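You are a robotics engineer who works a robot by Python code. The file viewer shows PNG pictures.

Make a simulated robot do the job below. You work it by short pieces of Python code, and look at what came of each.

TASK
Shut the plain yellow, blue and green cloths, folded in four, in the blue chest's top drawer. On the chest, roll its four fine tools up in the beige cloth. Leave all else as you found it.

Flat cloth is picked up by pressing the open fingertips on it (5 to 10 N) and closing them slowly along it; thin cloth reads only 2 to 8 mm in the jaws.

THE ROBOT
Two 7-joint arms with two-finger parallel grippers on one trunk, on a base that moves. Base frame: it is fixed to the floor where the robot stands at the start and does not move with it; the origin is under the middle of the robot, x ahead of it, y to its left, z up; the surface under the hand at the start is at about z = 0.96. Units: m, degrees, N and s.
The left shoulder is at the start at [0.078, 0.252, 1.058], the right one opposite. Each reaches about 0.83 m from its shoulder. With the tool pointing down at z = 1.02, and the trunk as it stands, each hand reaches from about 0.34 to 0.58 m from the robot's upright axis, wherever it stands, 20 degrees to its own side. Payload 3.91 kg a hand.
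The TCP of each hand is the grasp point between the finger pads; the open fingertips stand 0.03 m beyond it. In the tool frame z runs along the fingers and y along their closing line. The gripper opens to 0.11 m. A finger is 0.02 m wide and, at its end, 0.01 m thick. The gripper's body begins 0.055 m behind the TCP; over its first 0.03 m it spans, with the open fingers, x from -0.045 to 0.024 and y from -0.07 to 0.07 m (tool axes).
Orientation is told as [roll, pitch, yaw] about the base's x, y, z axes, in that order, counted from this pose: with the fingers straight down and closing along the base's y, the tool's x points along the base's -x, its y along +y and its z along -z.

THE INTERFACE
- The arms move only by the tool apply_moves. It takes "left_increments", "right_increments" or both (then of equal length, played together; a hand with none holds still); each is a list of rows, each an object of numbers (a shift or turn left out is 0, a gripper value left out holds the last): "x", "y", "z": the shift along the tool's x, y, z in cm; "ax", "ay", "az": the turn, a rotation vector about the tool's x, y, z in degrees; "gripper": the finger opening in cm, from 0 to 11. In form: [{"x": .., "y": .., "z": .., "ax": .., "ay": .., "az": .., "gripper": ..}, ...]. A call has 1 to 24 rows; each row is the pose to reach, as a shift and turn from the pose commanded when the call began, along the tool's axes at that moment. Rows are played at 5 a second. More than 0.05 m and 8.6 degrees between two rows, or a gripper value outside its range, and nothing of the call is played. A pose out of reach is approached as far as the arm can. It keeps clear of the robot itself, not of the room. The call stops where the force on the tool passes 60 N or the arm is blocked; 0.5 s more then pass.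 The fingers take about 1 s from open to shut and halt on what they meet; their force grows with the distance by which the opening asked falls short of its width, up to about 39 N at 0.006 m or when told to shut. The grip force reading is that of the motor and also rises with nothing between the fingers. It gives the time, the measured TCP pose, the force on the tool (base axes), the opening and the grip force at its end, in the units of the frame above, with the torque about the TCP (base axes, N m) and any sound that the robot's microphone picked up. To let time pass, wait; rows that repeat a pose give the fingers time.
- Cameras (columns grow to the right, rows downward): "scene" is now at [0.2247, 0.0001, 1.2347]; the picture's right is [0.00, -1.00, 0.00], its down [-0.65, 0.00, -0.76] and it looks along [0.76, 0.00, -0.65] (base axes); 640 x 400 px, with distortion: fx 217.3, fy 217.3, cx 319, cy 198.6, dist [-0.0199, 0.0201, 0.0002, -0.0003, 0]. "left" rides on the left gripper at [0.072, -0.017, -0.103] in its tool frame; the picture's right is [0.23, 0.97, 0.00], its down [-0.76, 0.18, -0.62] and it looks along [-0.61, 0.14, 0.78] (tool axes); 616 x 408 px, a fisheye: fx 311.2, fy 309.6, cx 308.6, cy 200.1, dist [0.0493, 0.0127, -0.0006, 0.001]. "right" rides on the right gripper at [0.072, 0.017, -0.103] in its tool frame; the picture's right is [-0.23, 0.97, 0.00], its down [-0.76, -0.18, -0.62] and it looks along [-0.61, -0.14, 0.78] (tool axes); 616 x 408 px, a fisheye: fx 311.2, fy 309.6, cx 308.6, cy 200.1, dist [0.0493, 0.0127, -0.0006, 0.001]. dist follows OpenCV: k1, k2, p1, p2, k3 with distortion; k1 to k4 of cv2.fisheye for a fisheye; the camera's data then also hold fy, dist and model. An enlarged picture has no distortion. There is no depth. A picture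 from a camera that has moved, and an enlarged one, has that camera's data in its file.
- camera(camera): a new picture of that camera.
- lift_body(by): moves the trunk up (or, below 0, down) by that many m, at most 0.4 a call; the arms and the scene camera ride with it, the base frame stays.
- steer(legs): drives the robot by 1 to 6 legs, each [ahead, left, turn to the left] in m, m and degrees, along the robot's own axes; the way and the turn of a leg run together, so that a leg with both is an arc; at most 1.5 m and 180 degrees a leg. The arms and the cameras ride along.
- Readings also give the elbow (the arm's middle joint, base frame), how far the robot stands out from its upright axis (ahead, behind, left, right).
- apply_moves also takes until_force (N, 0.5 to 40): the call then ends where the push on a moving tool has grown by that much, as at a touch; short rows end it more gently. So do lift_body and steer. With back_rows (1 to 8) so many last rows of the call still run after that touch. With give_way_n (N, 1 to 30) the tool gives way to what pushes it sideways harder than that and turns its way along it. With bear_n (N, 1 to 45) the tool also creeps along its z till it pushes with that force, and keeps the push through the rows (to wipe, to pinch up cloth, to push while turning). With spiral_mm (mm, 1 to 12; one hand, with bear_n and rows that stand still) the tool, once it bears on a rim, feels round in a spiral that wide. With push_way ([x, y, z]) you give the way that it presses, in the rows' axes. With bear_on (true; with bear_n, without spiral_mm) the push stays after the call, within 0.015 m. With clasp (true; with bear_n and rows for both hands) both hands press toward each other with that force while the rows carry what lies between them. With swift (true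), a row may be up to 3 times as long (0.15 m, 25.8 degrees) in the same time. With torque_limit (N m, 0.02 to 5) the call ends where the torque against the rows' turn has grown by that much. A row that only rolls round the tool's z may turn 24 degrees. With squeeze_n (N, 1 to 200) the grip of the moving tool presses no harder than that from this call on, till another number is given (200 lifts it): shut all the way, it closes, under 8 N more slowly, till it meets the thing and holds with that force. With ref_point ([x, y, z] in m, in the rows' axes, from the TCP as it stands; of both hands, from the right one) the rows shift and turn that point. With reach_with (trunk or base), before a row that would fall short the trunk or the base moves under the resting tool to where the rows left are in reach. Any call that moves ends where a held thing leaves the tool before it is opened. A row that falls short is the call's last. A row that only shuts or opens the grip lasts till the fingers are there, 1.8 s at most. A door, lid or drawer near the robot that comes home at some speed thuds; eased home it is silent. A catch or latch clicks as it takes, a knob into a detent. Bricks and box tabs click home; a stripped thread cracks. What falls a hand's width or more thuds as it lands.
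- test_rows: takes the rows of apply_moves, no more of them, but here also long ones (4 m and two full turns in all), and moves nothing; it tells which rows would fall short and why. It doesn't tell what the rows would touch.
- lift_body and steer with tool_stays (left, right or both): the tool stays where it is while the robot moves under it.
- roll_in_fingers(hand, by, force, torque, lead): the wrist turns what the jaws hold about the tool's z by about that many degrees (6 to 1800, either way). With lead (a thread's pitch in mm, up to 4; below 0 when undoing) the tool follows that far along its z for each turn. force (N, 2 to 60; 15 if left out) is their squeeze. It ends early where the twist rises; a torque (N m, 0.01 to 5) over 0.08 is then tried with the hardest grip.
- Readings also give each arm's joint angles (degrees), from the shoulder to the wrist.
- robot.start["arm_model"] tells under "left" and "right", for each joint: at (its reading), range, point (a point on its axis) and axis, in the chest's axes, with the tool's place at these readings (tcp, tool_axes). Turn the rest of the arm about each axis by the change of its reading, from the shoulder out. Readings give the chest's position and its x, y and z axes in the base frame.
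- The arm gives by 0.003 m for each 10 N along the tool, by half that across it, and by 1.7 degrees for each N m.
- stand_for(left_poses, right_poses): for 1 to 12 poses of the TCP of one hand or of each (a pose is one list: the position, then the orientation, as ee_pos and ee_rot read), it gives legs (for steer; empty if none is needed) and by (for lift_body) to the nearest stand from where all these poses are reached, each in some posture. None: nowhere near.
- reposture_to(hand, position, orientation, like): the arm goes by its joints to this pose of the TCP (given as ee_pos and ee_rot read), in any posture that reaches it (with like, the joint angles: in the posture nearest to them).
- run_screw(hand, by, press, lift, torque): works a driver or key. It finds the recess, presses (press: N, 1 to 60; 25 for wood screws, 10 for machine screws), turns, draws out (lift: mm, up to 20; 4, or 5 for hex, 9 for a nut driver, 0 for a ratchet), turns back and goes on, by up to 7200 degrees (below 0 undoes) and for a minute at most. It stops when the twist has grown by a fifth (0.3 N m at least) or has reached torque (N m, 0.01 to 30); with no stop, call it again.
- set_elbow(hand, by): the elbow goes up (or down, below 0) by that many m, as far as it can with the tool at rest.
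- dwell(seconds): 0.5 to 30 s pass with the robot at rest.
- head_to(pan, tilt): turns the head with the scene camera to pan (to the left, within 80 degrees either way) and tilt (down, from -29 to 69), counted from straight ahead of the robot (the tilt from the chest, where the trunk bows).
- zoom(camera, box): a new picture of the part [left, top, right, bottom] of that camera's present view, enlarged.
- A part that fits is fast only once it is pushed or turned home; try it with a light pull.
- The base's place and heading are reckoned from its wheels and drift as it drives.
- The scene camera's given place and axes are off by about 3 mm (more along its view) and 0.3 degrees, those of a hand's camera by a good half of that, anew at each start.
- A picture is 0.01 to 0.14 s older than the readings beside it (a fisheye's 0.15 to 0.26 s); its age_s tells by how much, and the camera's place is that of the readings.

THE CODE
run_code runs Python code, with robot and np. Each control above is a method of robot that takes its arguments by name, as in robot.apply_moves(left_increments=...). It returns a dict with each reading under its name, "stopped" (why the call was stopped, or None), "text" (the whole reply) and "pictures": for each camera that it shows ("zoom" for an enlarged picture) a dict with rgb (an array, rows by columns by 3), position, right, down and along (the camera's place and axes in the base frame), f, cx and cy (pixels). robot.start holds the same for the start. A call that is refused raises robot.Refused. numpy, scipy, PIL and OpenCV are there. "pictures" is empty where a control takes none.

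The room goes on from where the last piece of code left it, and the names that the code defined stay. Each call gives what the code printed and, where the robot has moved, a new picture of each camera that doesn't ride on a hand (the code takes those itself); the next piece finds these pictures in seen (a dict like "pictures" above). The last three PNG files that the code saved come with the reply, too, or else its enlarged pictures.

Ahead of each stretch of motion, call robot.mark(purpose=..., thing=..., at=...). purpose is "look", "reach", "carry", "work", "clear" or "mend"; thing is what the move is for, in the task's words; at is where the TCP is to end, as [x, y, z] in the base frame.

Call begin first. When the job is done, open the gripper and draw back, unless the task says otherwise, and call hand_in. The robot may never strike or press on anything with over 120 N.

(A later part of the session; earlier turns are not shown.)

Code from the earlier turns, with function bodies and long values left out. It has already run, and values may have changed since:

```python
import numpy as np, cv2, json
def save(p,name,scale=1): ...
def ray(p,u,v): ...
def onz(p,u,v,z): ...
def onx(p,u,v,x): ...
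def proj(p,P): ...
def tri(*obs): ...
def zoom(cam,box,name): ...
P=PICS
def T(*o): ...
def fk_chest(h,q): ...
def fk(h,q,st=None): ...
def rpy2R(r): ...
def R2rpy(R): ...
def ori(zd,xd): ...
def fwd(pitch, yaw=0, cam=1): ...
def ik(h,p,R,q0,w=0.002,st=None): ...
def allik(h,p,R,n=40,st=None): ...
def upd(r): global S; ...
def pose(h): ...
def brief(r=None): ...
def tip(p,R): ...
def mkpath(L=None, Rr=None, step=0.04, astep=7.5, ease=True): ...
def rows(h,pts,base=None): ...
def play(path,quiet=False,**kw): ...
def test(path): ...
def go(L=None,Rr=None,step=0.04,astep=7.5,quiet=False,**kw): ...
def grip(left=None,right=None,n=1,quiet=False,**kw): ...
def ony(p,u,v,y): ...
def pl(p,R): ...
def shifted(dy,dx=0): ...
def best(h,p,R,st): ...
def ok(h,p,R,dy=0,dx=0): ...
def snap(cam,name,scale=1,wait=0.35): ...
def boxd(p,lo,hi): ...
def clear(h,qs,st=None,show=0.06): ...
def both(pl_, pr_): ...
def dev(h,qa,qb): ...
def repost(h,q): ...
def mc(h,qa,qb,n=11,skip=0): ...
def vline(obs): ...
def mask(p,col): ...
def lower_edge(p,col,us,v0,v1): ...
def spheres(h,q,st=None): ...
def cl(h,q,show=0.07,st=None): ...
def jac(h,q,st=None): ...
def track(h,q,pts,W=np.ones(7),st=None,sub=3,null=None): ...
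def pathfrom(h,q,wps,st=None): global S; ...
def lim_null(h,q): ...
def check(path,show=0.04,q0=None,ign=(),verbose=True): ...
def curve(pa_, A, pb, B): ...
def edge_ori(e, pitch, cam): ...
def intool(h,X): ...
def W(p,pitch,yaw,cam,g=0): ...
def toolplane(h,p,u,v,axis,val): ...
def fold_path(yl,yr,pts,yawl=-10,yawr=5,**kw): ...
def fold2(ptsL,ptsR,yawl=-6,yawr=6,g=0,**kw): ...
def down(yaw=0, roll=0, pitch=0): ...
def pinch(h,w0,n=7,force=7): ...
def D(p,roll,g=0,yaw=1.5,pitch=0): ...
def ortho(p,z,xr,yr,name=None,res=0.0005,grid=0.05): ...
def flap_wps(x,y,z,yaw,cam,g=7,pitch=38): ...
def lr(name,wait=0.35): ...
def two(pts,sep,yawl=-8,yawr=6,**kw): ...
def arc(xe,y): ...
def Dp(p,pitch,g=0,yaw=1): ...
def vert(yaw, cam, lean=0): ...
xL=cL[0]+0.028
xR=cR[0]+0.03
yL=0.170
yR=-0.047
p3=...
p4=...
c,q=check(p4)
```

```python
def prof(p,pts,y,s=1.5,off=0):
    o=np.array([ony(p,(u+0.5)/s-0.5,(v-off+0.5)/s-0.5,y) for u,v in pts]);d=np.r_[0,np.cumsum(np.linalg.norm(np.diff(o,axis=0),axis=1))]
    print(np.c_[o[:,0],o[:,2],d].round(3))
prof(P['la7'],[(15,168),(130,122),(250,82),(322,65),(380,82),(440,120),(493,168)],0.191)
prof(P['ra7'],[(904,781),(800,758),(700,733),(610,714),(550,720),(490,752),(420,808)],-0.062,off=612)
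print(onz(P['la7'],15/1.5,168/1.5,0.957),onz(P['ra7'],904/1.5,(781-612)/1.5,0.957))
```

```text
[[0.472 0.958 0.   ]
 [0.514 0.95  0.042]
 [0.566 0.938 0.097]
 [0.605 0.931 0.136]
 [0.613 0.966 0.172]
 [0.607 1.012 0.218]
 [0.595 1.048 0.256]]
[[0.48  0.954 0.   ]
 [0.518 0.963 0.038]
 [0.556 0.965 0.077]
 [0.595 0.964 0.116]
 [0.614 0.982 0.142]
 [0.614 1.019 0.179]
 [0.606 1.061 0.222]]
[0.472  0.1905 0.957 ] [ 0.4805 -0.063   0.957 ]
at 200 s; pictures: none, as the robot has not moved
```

```python
aL=[(0.579,1.033,-49),(0.553,1.019,-59),(0.535,0.998,-72),(0.521,0.976,-83)]
p5=fold2([(x,yL,z,p) for x,z,p in aL],[(x+0.007,yR,z+0.001,p) for x,z,p in aL],yawl=-1,yawr=1,step=0.014,astep=5)
c,q=check(p5);test(p5)
if c>0.012:
    robot.mark(purpose='work',thing='blue cloth',at=list(p5['left'][-1][0]))
    play(p5)
    lr('a8'); zoom('scene',[210,150,340,230],'zs'); zoom('right',[180,40,420,200],'zr')
```

```text
left 10 rows; end q [ 92.  42. -93.  91.  81. -79. -41.] elbow [0.272 0.381 1.231] err 0.0 min|j6| 60.0 max j4 106.0 {'flaps': (0.037, 'body', 0)}
right 10 rows; end q [ 82.   1. -75.  66.  63. -92. -30.] elbow [ 0.328 -0.302  1.174] err 0.0 min|j6| 80.0 max j4 84.0 {'flaps': (0.03, 'body', 0)}
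10 rows: every row is in reach
t 202.0 stopped: None base [0.0012, -0.0698, -0.0] chest [-0.0139, -0.0709, 1.2599] out [0.57, 0.28, 0.52, 0.31]
  L [0.5177 0.1701 1.0057] tip [0.5213 0.17   0.9759] z [ 0.12 -0.   -0.99] x [ 0.01  1.   -0.  ] w 0.0022 gf 38.2 F [0.0, -0.2, 0.3]
     q [92.7, 41.9, -93.2, 90.6, 80.9, -78.9, -40.9] elb [0.2719, 0.3809, 1.231]
  R [ 0.5238 -0.0458  1.0064] tip [ 0.5274 -0.0458  0.9766] z [ 0.12  0.   -0.99] x [ 0.02 -1.    0.  ] w 0.0022 gf 38.5 F [0.2, -0.2, -0.6]
     q [81.5, 1.1, -74.4, 65.6, 62.7, -93.2, -30.4] elb [0.328, -0.3, 1.1712]
  ! left joints allow a turn about the tool's z of: [130.0, -210.0]
  ! right joints allow a turn about the tool's z of: [220.0, -140.0]
  ! stops so far: 1
at 202 s; pictures: scene, lra8.png, zs.png, zr.png
```

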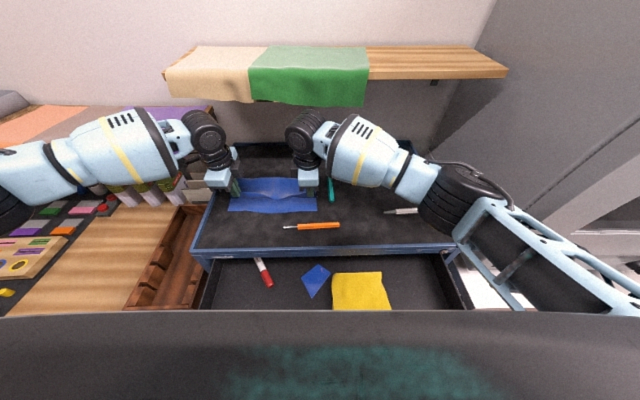

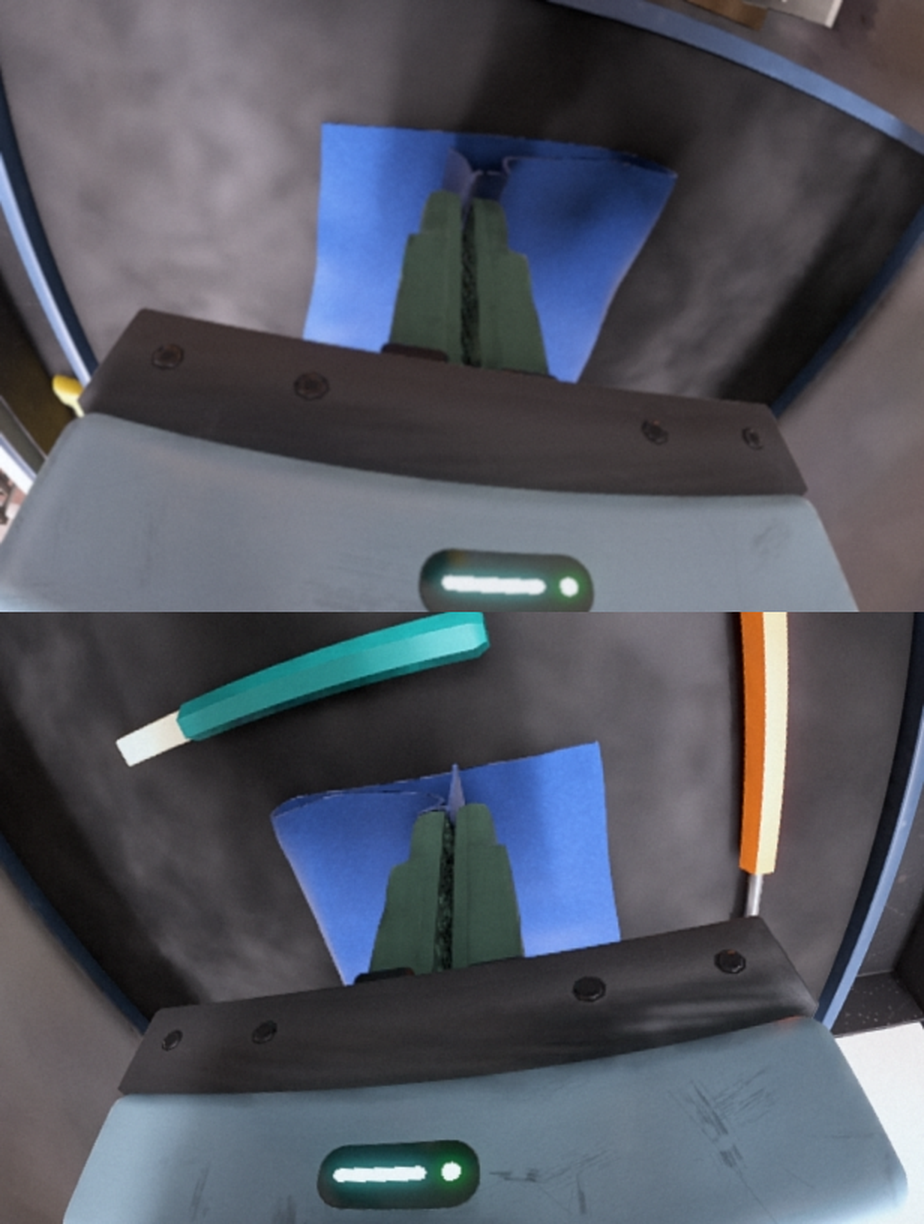

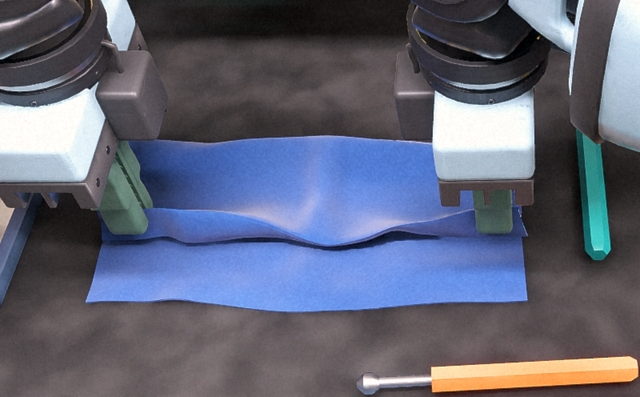

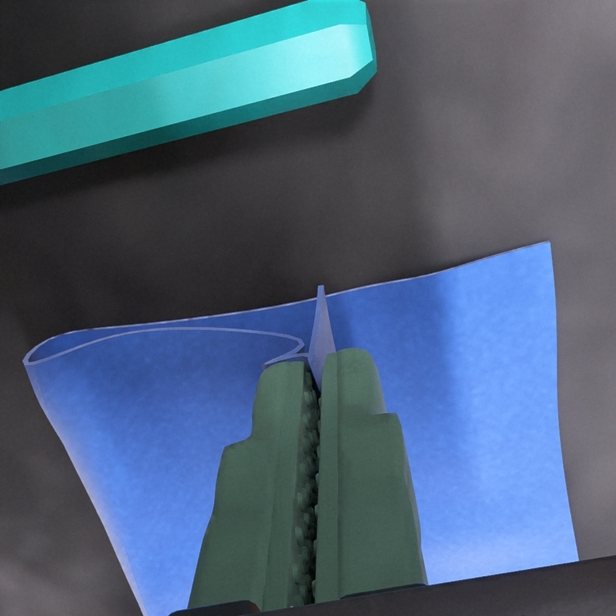

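```python
zoom('left',[250,60,390,160],'zl')
print('R fold',onz(P['zr'],25,360,0.964),'corner',onz(P['zr'],550,241,0.957),'hem',onz(P['zr'],321,286,0.965))
print('L fold',onz(P['la8'],677/1.5,175/1.5,0.962),'corner',onz(P['la8'],322/1.5,124/1.5,0.957))
for u,v,z in [(320,136,0.965),(200,143,0.96),(430,143,0.965),(325,246,0.97),(185,243,0.962),(420,237,0.965),(320,311,0.958)]: print(u,v,onz(P['zs'],u,v,z).round(3))
print('hem R',T(('zs',527,236,1),('zr',321,286,1)))
```

```text
R fold [ 0.6005 -0.0601  0.964 ] corner [ 0.4791 -0.0645  0.957 ] hem [ 0.5259 -0.0662  0.965 ]
L fold [0.5991 0.1977 0.962 ] corner [0.4711 0.1908 0.957 ]
320 136 [0.613 0.072 0.965]
200 143 [0.611 0.152 0.96 ]
430 143 [ 0.606 -0.     0.965]
325 246 [0.511 0.055 0.97 ]
185 243 [0.521 0.141 0.962]
420 237 [ 0.523 -0.     0.965]
320 311 [0.472 0.054 0.958]
hem R (array([ 0.5268, -0.0645,  0.9616]), [0.0004, 0.0004])
at 202 s; pictures: zl.png
```

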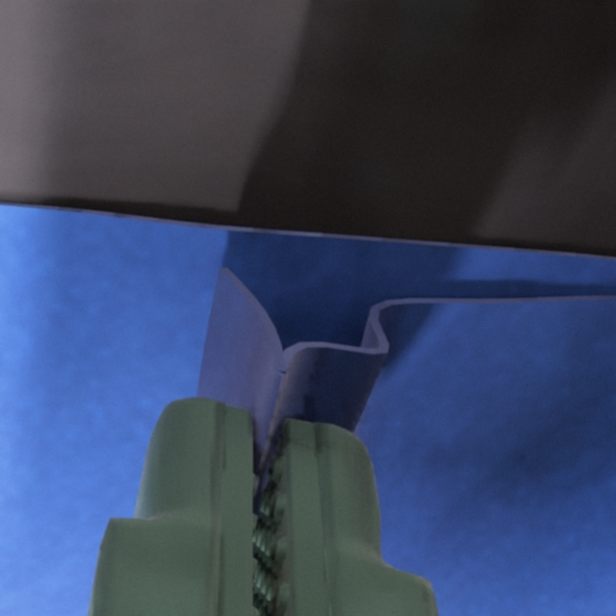

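```python
p6=mkpath([W([0.513,0.172,0.990],-90,0,1)],[W([0.519,-0.048,0.990],-90,1,-1)],step=0.008,astep=4)
c,q=check(p6)
robot.mark(purpose='mend',thing='blue cloth',at=list(p6['left'][-1][0]))
play(p6)
lr('a9'); zoom('scene',[220,165,330,225],'zs'); zoom('right',[180,40,420,200],'zr')
```

```text
left 2 rows; end q [ 94.  40. -92.  86.  87. -85. -44.] elbow [0.279 0.372 1.238] err 0.0 min|j6| 82.0 max j4 88.0 {'flaps': (0.019, 'wrist', 1)}
right 2 rows; end q [ 83.  -1. -72.  60.  68. -98. -34.] elbow [ 0.329 -0.29   1.181] err 0.0 min|j6| 95.0 max j4 63.0 {'flaps': (0.013, 'wrist', 1)}
t 202.8 stopped: None base [0.0012, -0.0698, -0.0] chest [-0.0139, -0.0712, 1.2599] out [0.57, 0.28, 0.51, 0.31]
  L [0.5127 0.1719 1.0205] tip [0.5128 0.1721 0.9905] z [ 0.    0.01 -1.  ] x [0.   1.   0.01] w 0.0022 gf 38.3 F [0.0, -0.1, -0.1]
     q [94.0, 40.0, -92.2, 86.2, 87.1, -85.3, -43.8] elb [0.2801, 0.3719, 1.2381]
  R [ 0.5197 -0.0482  1.0196] tip [ 0.5195 -0.0481  0.9896] z [-0.01  0.   -1.  ] x [ 0.02 -1.   -0.  ] w 0.0022 gf 39.3 F [0.1, -0.1, -0.2]
     q [82.9, -1.0, -71.8, 59.6, 67.9, -97.7, -34.2] elb [0.3291, -0.2891, 1.1801]
  ! left joints allow a turn about the tool's z of: [120.0, -210.0]
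  ! right joints allow a turn about the tool's z of: [220.0, -140.0]
  ! stops so far: 1
at 203 s; pictures: scene, lra9.png, zs.png, zr.png
```

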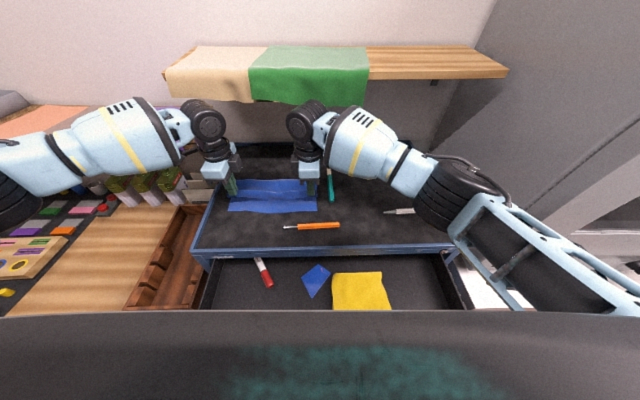

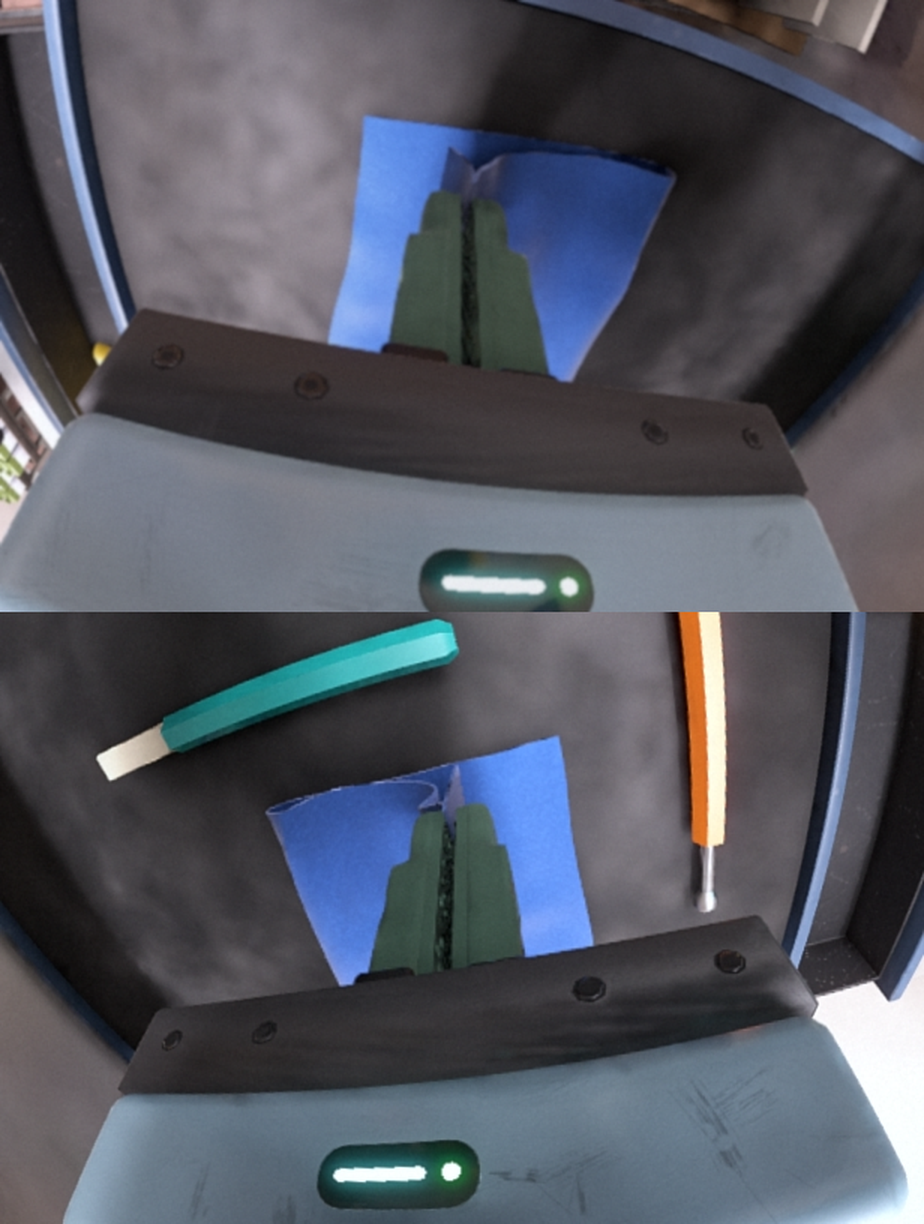

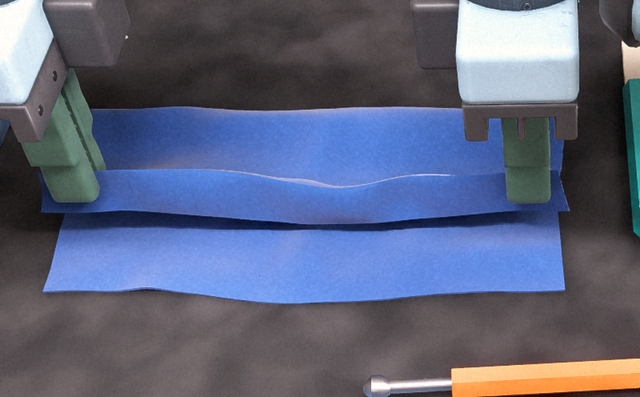

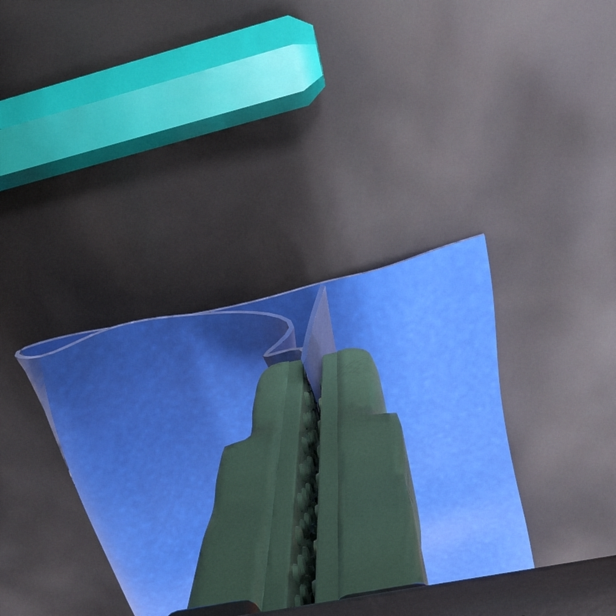

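```python
p7=mkpath([W([0.508,0.172,0.988],-90,0,1),W([0.511,0.172,0.978],-90,0,1),W([0.520,0.172,0.971],-89,0,1),W([0.525,0.172,0.964],-88,0,1)],
          [W([0.508,-0.048,0.988],-90,1,-1),W([0.512,-0.048,0.978],-90,1,-1),W([0.523,-0.048,0.972],-88,1,-1),W([0.529,-0.048,0.966],-87,1,-1)],step=0.006,astep=4)
c,q=check(p7)
robot.mark(purpose='work',thing='blue cloth',at=list(p7['left'][-1][0]))
play(p7)
lr('a10'); zoom('scene',[220,165,330,225],'zs'); zoom('right',[180,40,420,200],'zr')
```

```text
left 9 rows; end q [ 92.  39. -93.  84.  84. -81. -45.] elbow [0.282 0.367 1.225] err 0.0 min|j6| 81.0 max j4 87.0 {'flaps': (0.02, 'wrist', 6)}
right 9 rows; end q [ 81.  -1. -74.  60.  65. -93. -34.] elbow [ 0.327 -0.29   1.169] err 0.0 min|j6| 93.0 max j4 64.0 {'flaps': (0.016, 'wrist', 0)}
t 205.2 stopped: None base [0.0012, -0.0698, -0.0] chest [-0.0139, -0.0711, 1.2599] out [0.58, 0.28, 0.51, 0.31]
  L [0.5236 0.1715 0.9936] tip [0.5247 0.1714 0.9636] z [ 0.04 -0.   -1.  ] x [ 0.  1. -0.] w 0.0022 gf 38.2 F [-0.1, 0.0, 0.5]
     q [91.2, 39.1, -92.4, 84.0, 84.2, -81.3, -44.8] elb [0.281, 0.3681, 1.2239]
  R [ 0.5277 -0.0484  0.9963] tip [ 0.5293 -0.0484  0.9663] z [ 0.05 -0.   -1.  ] x [ 0.02 -1.    0.  ] w 0.0022 gf 39.3 F [-0.1, -0.2, -0.5]
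     q [81.0, -0.8, -73.3, 59.6, 64.3, -93.7, -34.3] elb [0.327, -0.29, 1.1689]
  ! left joints allow a turn about the tool's z of: [120.0, -220.0]
  ! right joints allow a turn about the tool's z of: [220.0, -140.0]
  ! stops so far: 1
at 205 s; pictures: scene, lra10.png, zs.png, zr.png
```

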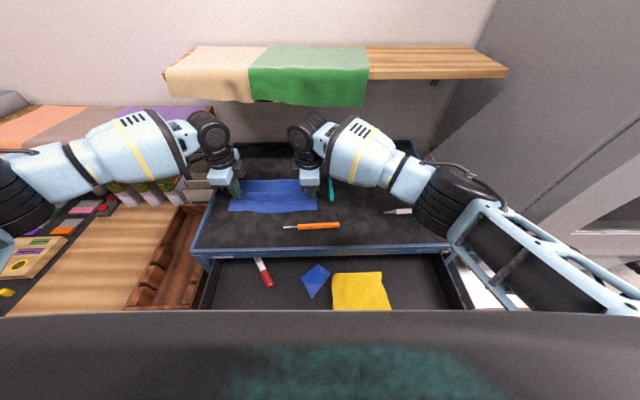

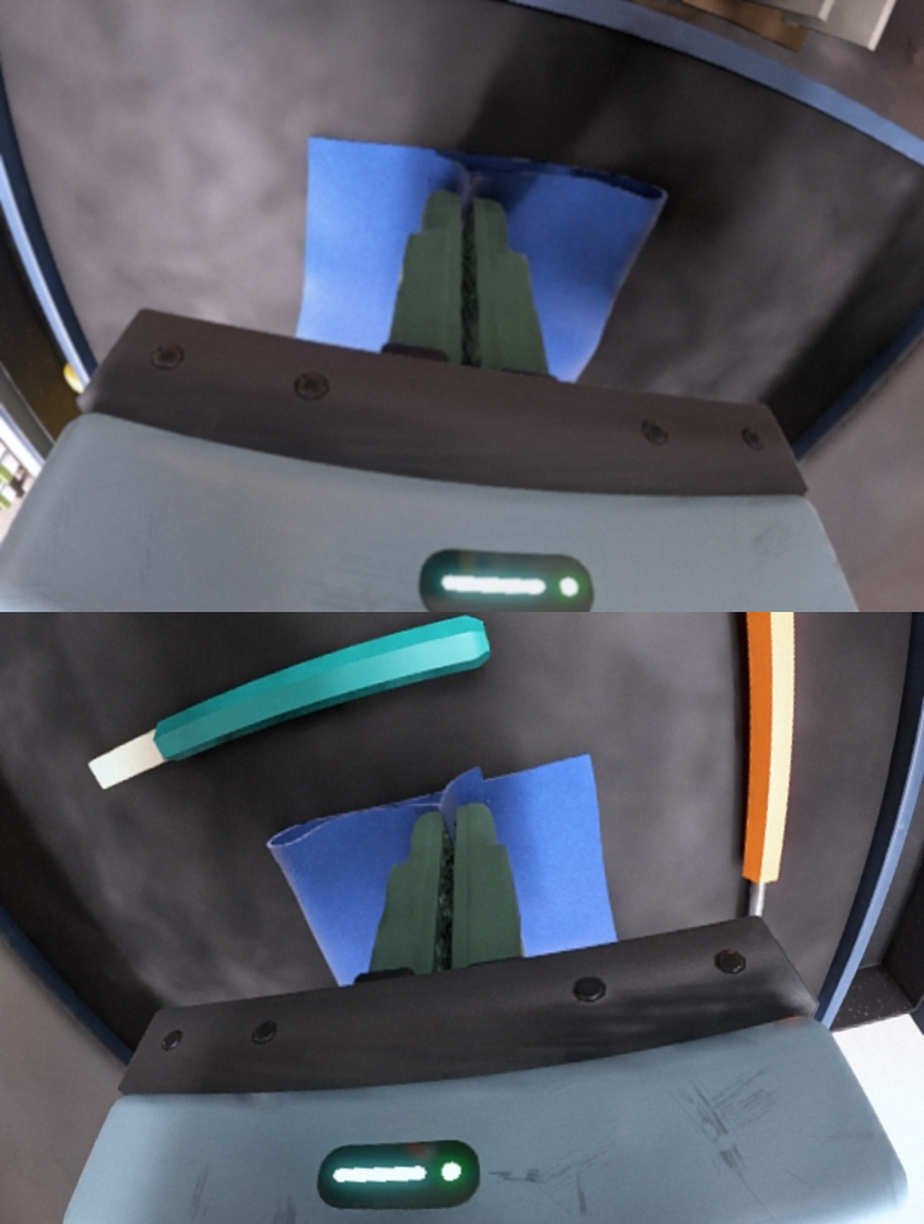

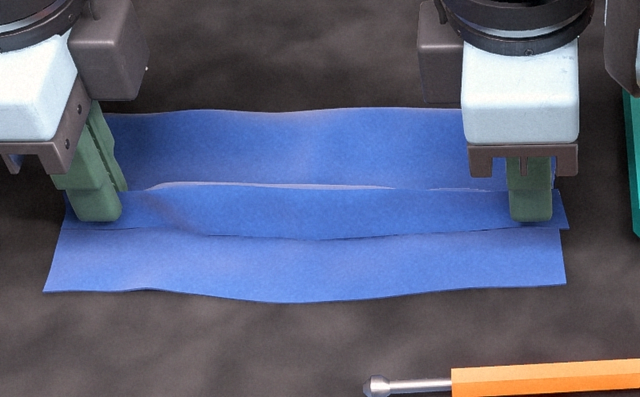

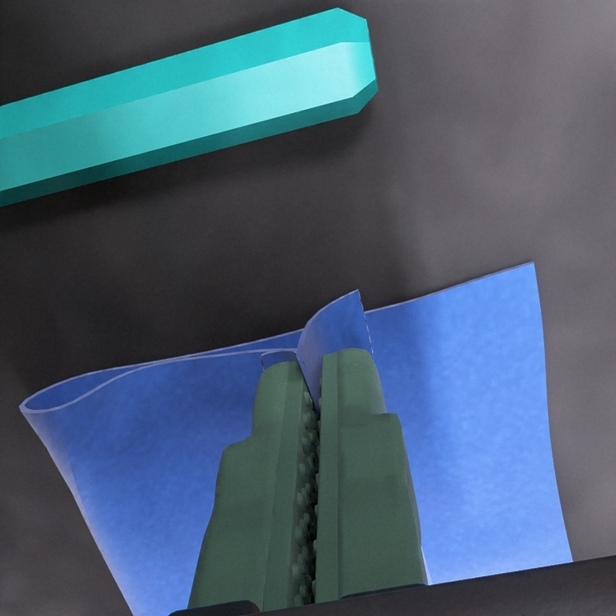

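```python
p8=mkpath([W([0.507,0.172,0.964],-90,0,1)],[W([0.507,-0.048,0.9665],-90,1,-1)],step=0.007,astep=4)
c,q=check(p8)
robot.mark(purpose='work',thing='blue cloth',at=list(p8['left'][-1][0]))
play(p8)
lr('a11'); zoom('scene',[220,165,330,225],'zs'); zoom('right',[180,40,420,200],'zr')
```

```text
left 4 rows; end q [ 91.  40. -93.  87.  85. -83. -43.] elbow [0.277 0.374 1.224] err 0.0 min|j6| 82.0 max j4 87.0 {'flaps': (0.024, 'wrist', 0)}
right 4 rows; end q [ 80.   0. -73.  63.  66. -97. -32.] elbow [ 0.326 -0.297  1.163] err 0.0 min|j6| 94.0 max j4 63.0 {'flaps': (0.022, 'wrist', 0)}
t 206.3 stopped: None base [0.0012, -0.0698, -0.0] chest [-0.0139, -0.071, 1.26] out [0.56, 0.28, 0.51, 0.31]
  L [0.5072 0.1722 0.9943] tip [0.5071 0.1721 0.9643] z [-0. -0. -1.] x [-0.01  1.   -0.  ] w 0.0022 gf 38.4 F [-0.1, -0.1, 0.4]
     q [92.1, 40.3, -93.8, 86.6, 86.3, -82.2, -43.1] elb [0.2771, 0.3739, 1.228]
  R [ 0.5071 -0.0481  0.9965] tip [ 0.5071 -0.0481  0.9665] z [ 0.  0. -1.] x [ 0.02 -1.    0.  ] w 0.0022 gf 39.2 F [0.2, 0.1, -0.4]
     q [80.8, 0.7, -74.2, 63.4, 67.8, -95.6, -31.6] elb [0.327, -0.298, 1.167]
  ! left joints allow a turn about the tool's z of: [120.0, -210.0]
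  ! right joints allow a turn about the tool's z of: [220.0, -140.0]
  ! stops so far: 1
at 206 s; pictures: scene, lra11.png, zs.png, zr.png
```

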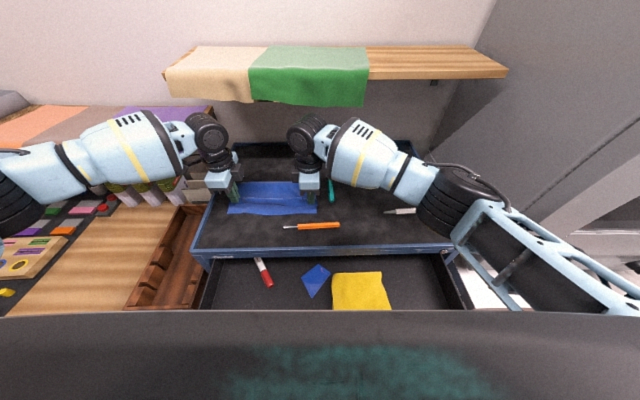

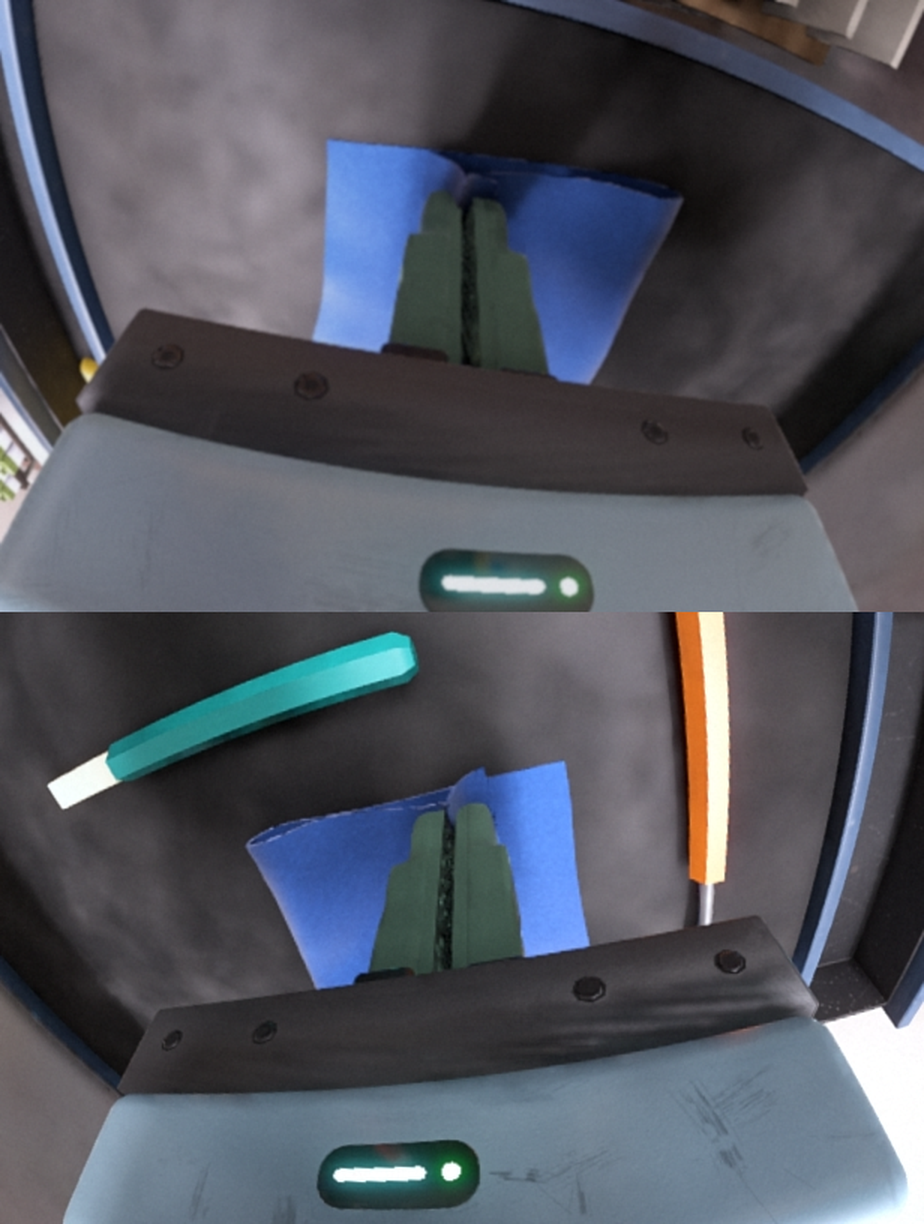

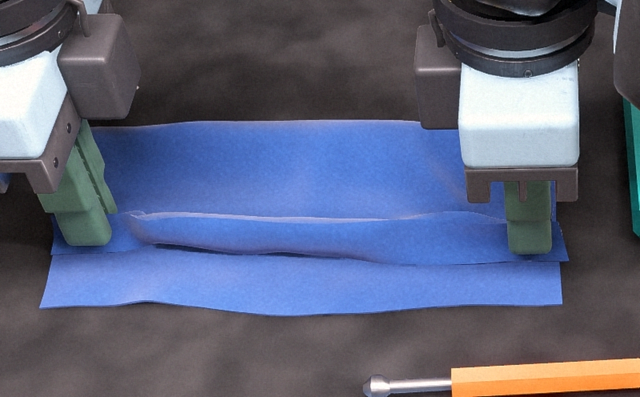

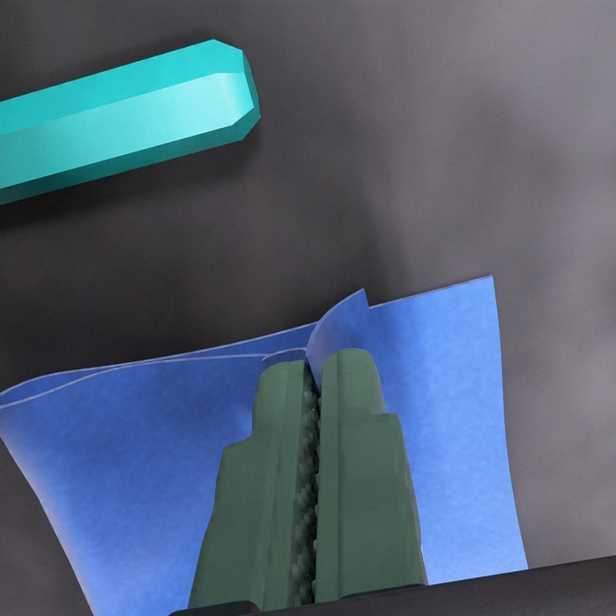

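```python
def pts_(h,lst,yaw):
    R=vert(yaw,1 if h=='left' else -1);return [(tip(p,R),R,g) for p,g in lst]
def seq(x0,y,z,gmax):
    o=[((x0+0.002,y,z+0.002),0),((x0+0.004,y,z),0),((x0+0.004,y,z),0),((x0+0.004,y,z),0)]
    for g in np.linspace(0,gmax,7)[1:]: o.append(((x0+0.004-g/200,y,z),g+0.2))
    o.append(o[-1]);return o
p9={'left':pts_('left',seq(0.507,0.172,0.960,3.0),0),'right':pts_('right',seq(0.507,-0.048,0.9625,2.7),1)}
robot.mark(purpose='work',thing='blue cloth',at=list(p9['left'][-1][0]))
play(p9,bear_n=3)
lr('a12'); zoom('scene',[220,165,330,225],'zs'); zoom('right',[180,40,420,200],'zr')
```

```text
t 208.8 stopped: None base [0.0012, -0.0698, -0.0] chest [-0.014, -0.071, 1.26] out [0.55, 0.28, 0.52, 0.31]
  L [0.4962 0.1723 0.9902] tip [0.496  0.1725 0.9602] z [-0.01  0.01 -1.  ] x [0.01 1.   0.01] w 0.0316 gf 0.5 F [0.3, 0.0, 1.1]
     q [91.6, 41.4, -93.9, 89.4, 85.4, -82.4, -41.8] elb [0.2728, 0.3789, 1.226]
  R [ 0.4974 -0.0482  0.9937] tip [ 0.4977 -0.0481  0.9637] z [ 0.01  0.   -1.  ] x [ 0.02 -1.   -0.  ] w 0.0288 gf 0.6 F [0.6, -0.2, 2.1]
     q [79.8, 1.9, -74.3, 67.2, 67.1, -95.8, -29.6] elb [0.3261, -0.305, 1.162]
  ! left joints allow a turn about the tool's z of: [130.0, -210.0]
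  ! right joints allow a turn about the tool's z of: [220.0, -140.0]
  ! stops so far: 1
at 209 s; pictures: scene, lra12.png, zs.png, zr.png
```

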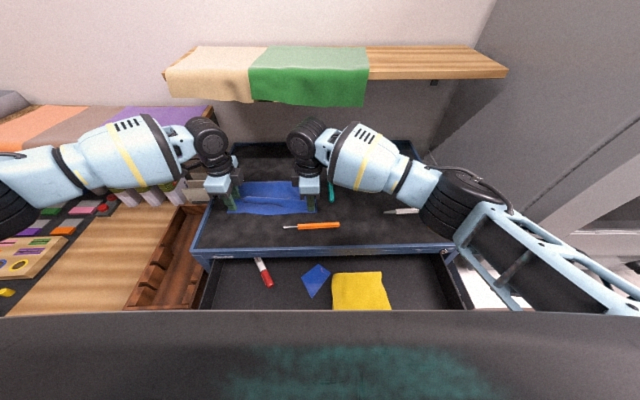

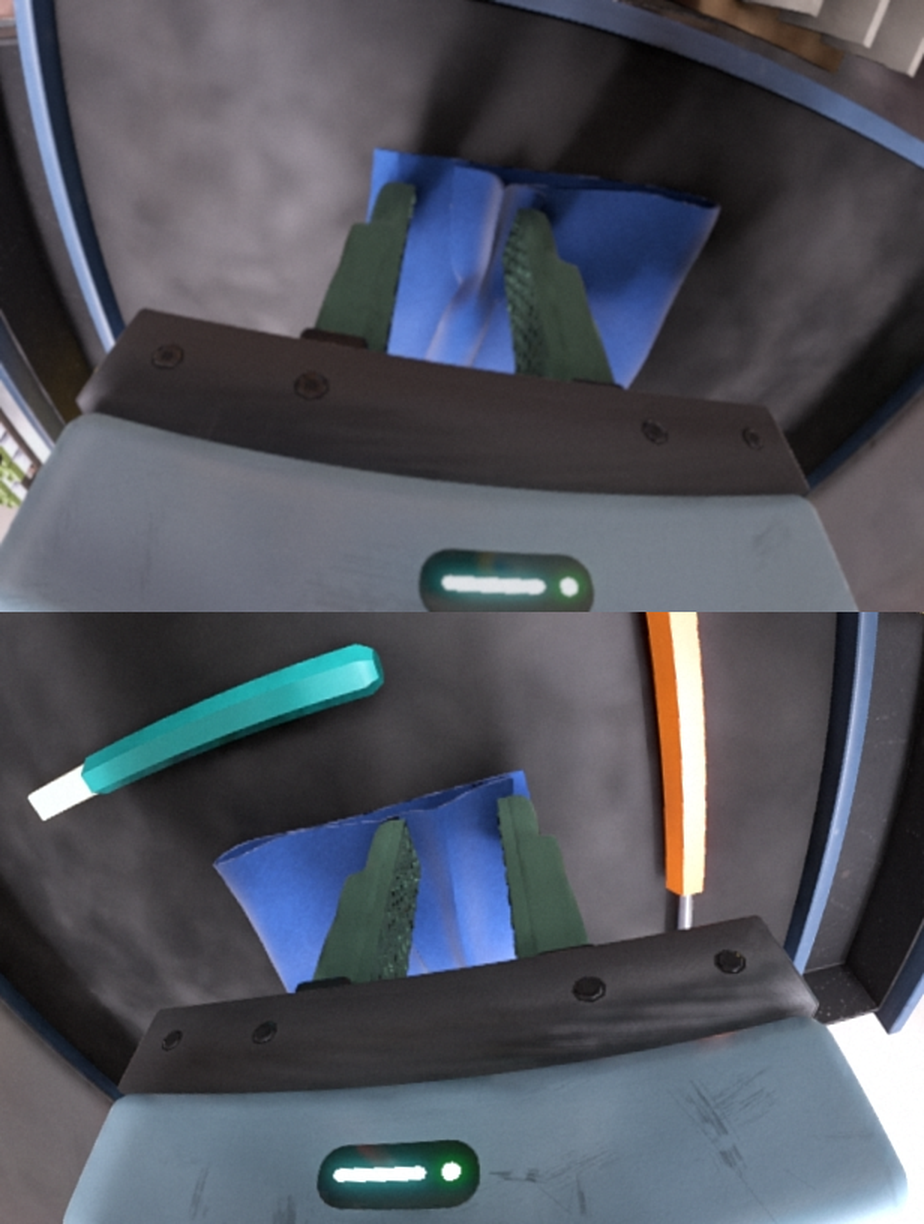

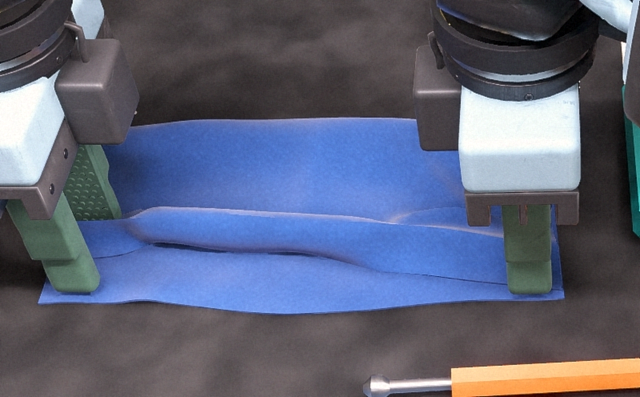

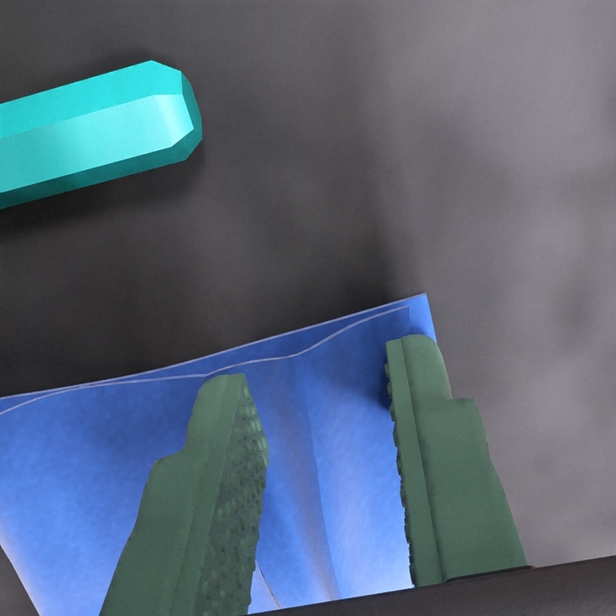

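```python
zoom('left',[230,70,410,250],'zl')
for u,v,z in [(374,150,0.957),(454,167,0.960),(503,183,0.968),(720,207,0.962)]: print(u,v,onz(P['la12'],u/1.5,v/1.5,z).round(4))
for u,v,z in [(38,302,0.958),(100,257,0.96),(150,243,0.96),(155,208,0.975),(250,255,0.96),(330,258,0.96),(380,272,0.96),(500,284,0.96)]: print(u,v,onz(P['zs'],u,v,z).round(4))
```

```text
374 150 [0.4632 0.1907 0.957 ]
454 167 [0.4883 0.1914 0.96  ]
503 183 [0.5027 0.1929 0.968 ]
720 207 [0.5777 0.202  0.962 ]
38 302 [0.4722 0.1905 0.958 ]
100 257 [0.4991 0.1667 0.96  ]
150 243 [0.5084 0.1439 0.96  ]
155 208 [0.5185 0.14   0.975 ]
250 255 [0.5005 0.0922 0.96  ]
330 258 [0.4986 0.0521 0.96  ]
380 272 [0.4896 0.0262 0.96  ]
500 284 [ 0.4821 -0.0333  0.96  ]
at 209 s; pictures: zl.png
```

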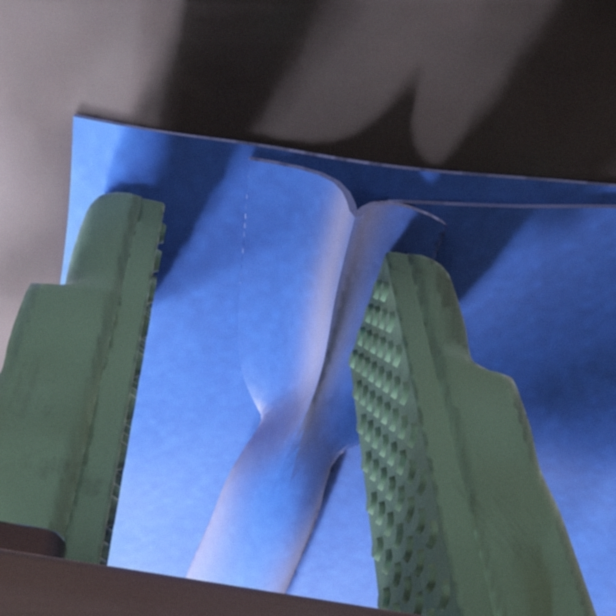

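```python
Rl=vert(0,1)
pa=mkpath([(tip([0.499,0.172,0.975],Rl),Rl,3.4),(tip([0.518,0.172,0.977],Rl),Rl,4.0),(tip([0.520,0.172,0.9615],Rl),Rl,4.0)],step=0.012)
c,q=check(pa)
robot.mark(purpose='mend',thing='blue cloth',at=list(pa['left'][-1][0]))
play(pa,quiet=True)
lst=[((0.520,0.172,0.960),4.0)]*3+[((0.520-(g-4)/200,0.172,0.960),g) for g in np.linspace(4,6.6,7)[1:]];lst.append(lst[-1])
play({'left':pts_('left',lst,0)},bear_n=3)
lr('a13'); zoom('scene',[220,165,330,225],'zs'); zoom('left',[200,70,420,290],'zl')
```

```text
left 6 rows; end q [ 92.  39. -93.  83.  86. -82. -45.] elbow [0.283 0.365 1.225] err 0.0 min|j6| 82.0 max j4 90.0 {'flaps': (0.016, 'wrist', 3)}
t 212.6 stopped: None base [0.0012, -0.0698, -0.0] chest [-0.0141, -0.0711, 1.26] out [0.56, 0.28, 0.51, 0.31]
  L [0.5071 0.1716 0.9885] tip [0.5072 0.1717 0.9585] z [ 0.  0. -1.] x [-0.  1.  0.] w 0.066 gf 0.1 F [0.5, -0.1, 2.6]
     q [90.7, 40.2, -92.7, 86.7, 84.7, -82.3, -42.9] elb [0.2772, 0.3729, 1.2218]
  R [ 0.4973 -0.0483  0.9936] tip [ 0.4976 -0.0482  0.9636] z [ 0.01  0.   -1.  ] x [ 0.02 -1.   -0.  ] w 0.0288 gf 0.3 F [0.6, -0.2, 2.7]
     q [79.8, 1.9, -74.3, 67.2, 67.1, -95.8, -29.6] elb [0.3261, -0.305, 1.162]
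  ! left joints allow a turn about the tool's z of: [120.0, -210.0]
  ! stops so far: 1
at 213 s; pictures: scene, lra13.png, zs.png, zl.png
```

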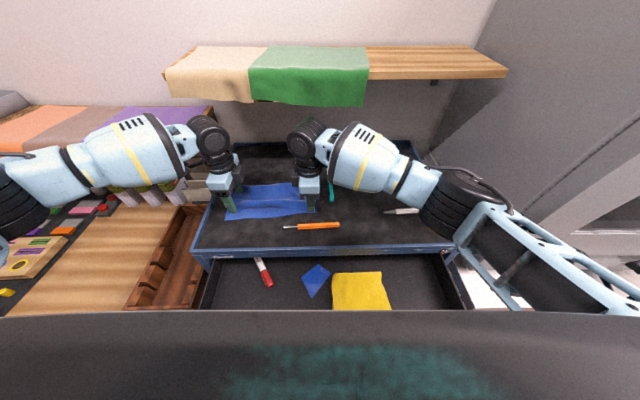

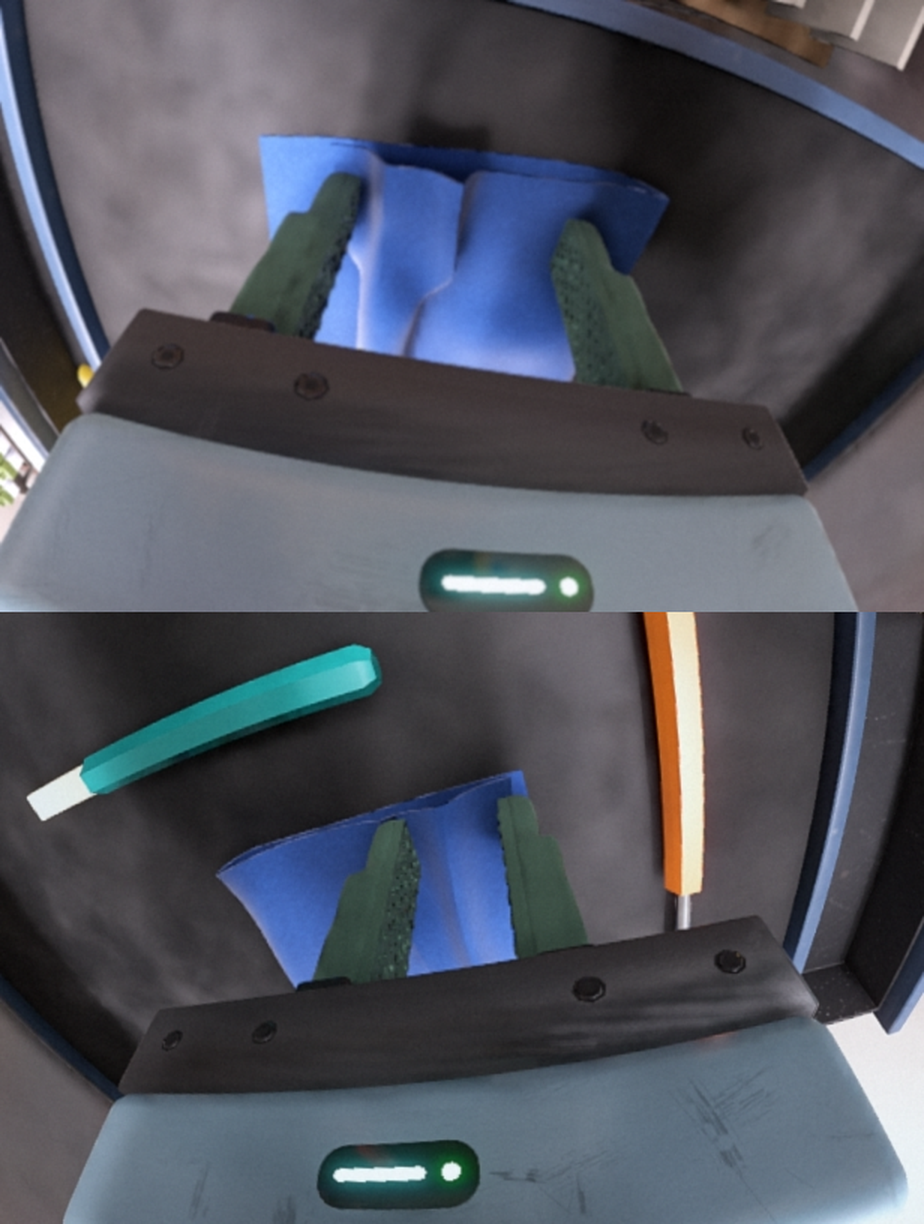

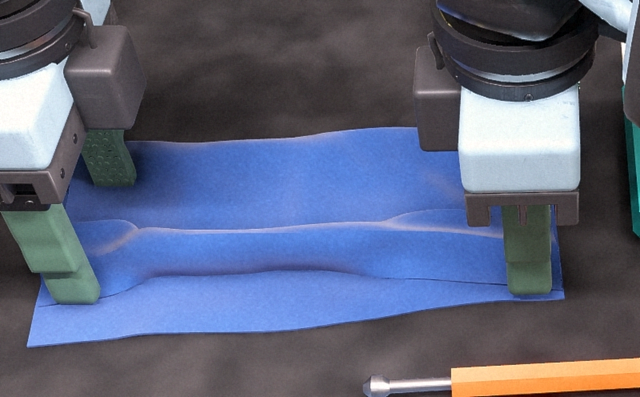

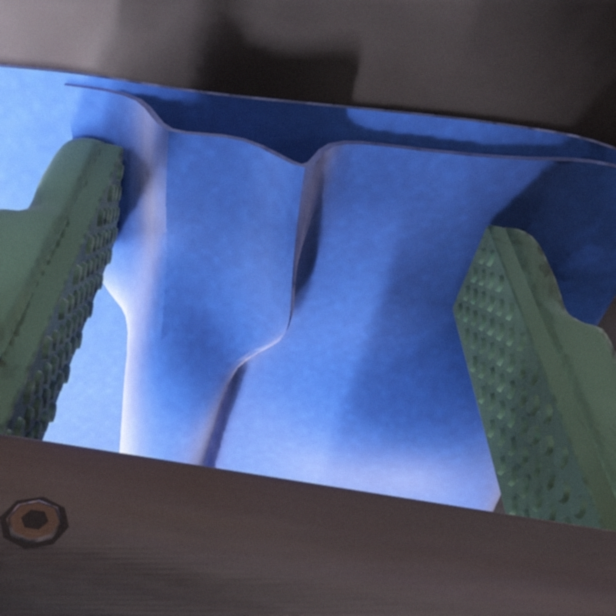

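```python
Rl=fwd(-91.0,0,1)
lst=[((0.507,0.172,0.958),6.6)]*4+[((0.507+(g-6.6)/200,0.172,0.958),g) for g in np.linspace(6.6,8.9,7)[1:]];lst.append(lst[-1])
pb={'left':[(tip(p,Rl),Rl,g) for p,g in lst]}
c,q=check(pb)
robot.mark(purpose='mend',thing='blue cloth',at=list(pb['left'][-1][0]))
play(pb,bear_n=7)
lr('a14'); zoom('scene',[215,165,330,230],'zs'); zoom('left',[170,70,450,290],'zl')
```

```text
left 11 rows; end q [ 91.  38. -92.  82.  86. -83. -46.] elbow [0.284 0.363 1.221] err 0.0 min|j6| 83.0 max j4 85.0 {'flaps': (0.02, 'wrist', 9)}
t 215.0 stopped: None base [0.0012, -0.0698, -0.0] chest [-0.0146, -0.0714, 1.2599] out [0.58, 0.28, 0.5, 0.32]
  L [0.5184 0.172  0.9881] tip [0.518  0.1718 0.9581] z [-0.01 -0.01 -1.  ] x [-0.    1.   -0.01] w 0.089 gf 0.0 F [-2.0, 0.4, 8.3]
     q [90.4, 38.4, -92.1, 82.3, 85.8, -82.9, -45.8] elb [0.283, 0.3641, 1.22]
  R [ 0.4966 -0.0483  0.9939] tip [ 0.4969 -0.0482  0.9639] z [ 0.01  0.   -1.  ] x [ 0.02 -1.   -0.  ] w 0.0288 gf 0.4 F [0.3, -0.2, 2.1]
     q [79.8, 1.9, -74.3, 67.2, 67.1, -95.9, -29.6] elb [0.3261, -0.305, 1.162]
  ! left joints allow a turn about the tool's z of: [120.0, -220.0]
  ! stops so far: 1
at 215 s; pictures: scene, lra14.png, zs.png, zl.png
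```

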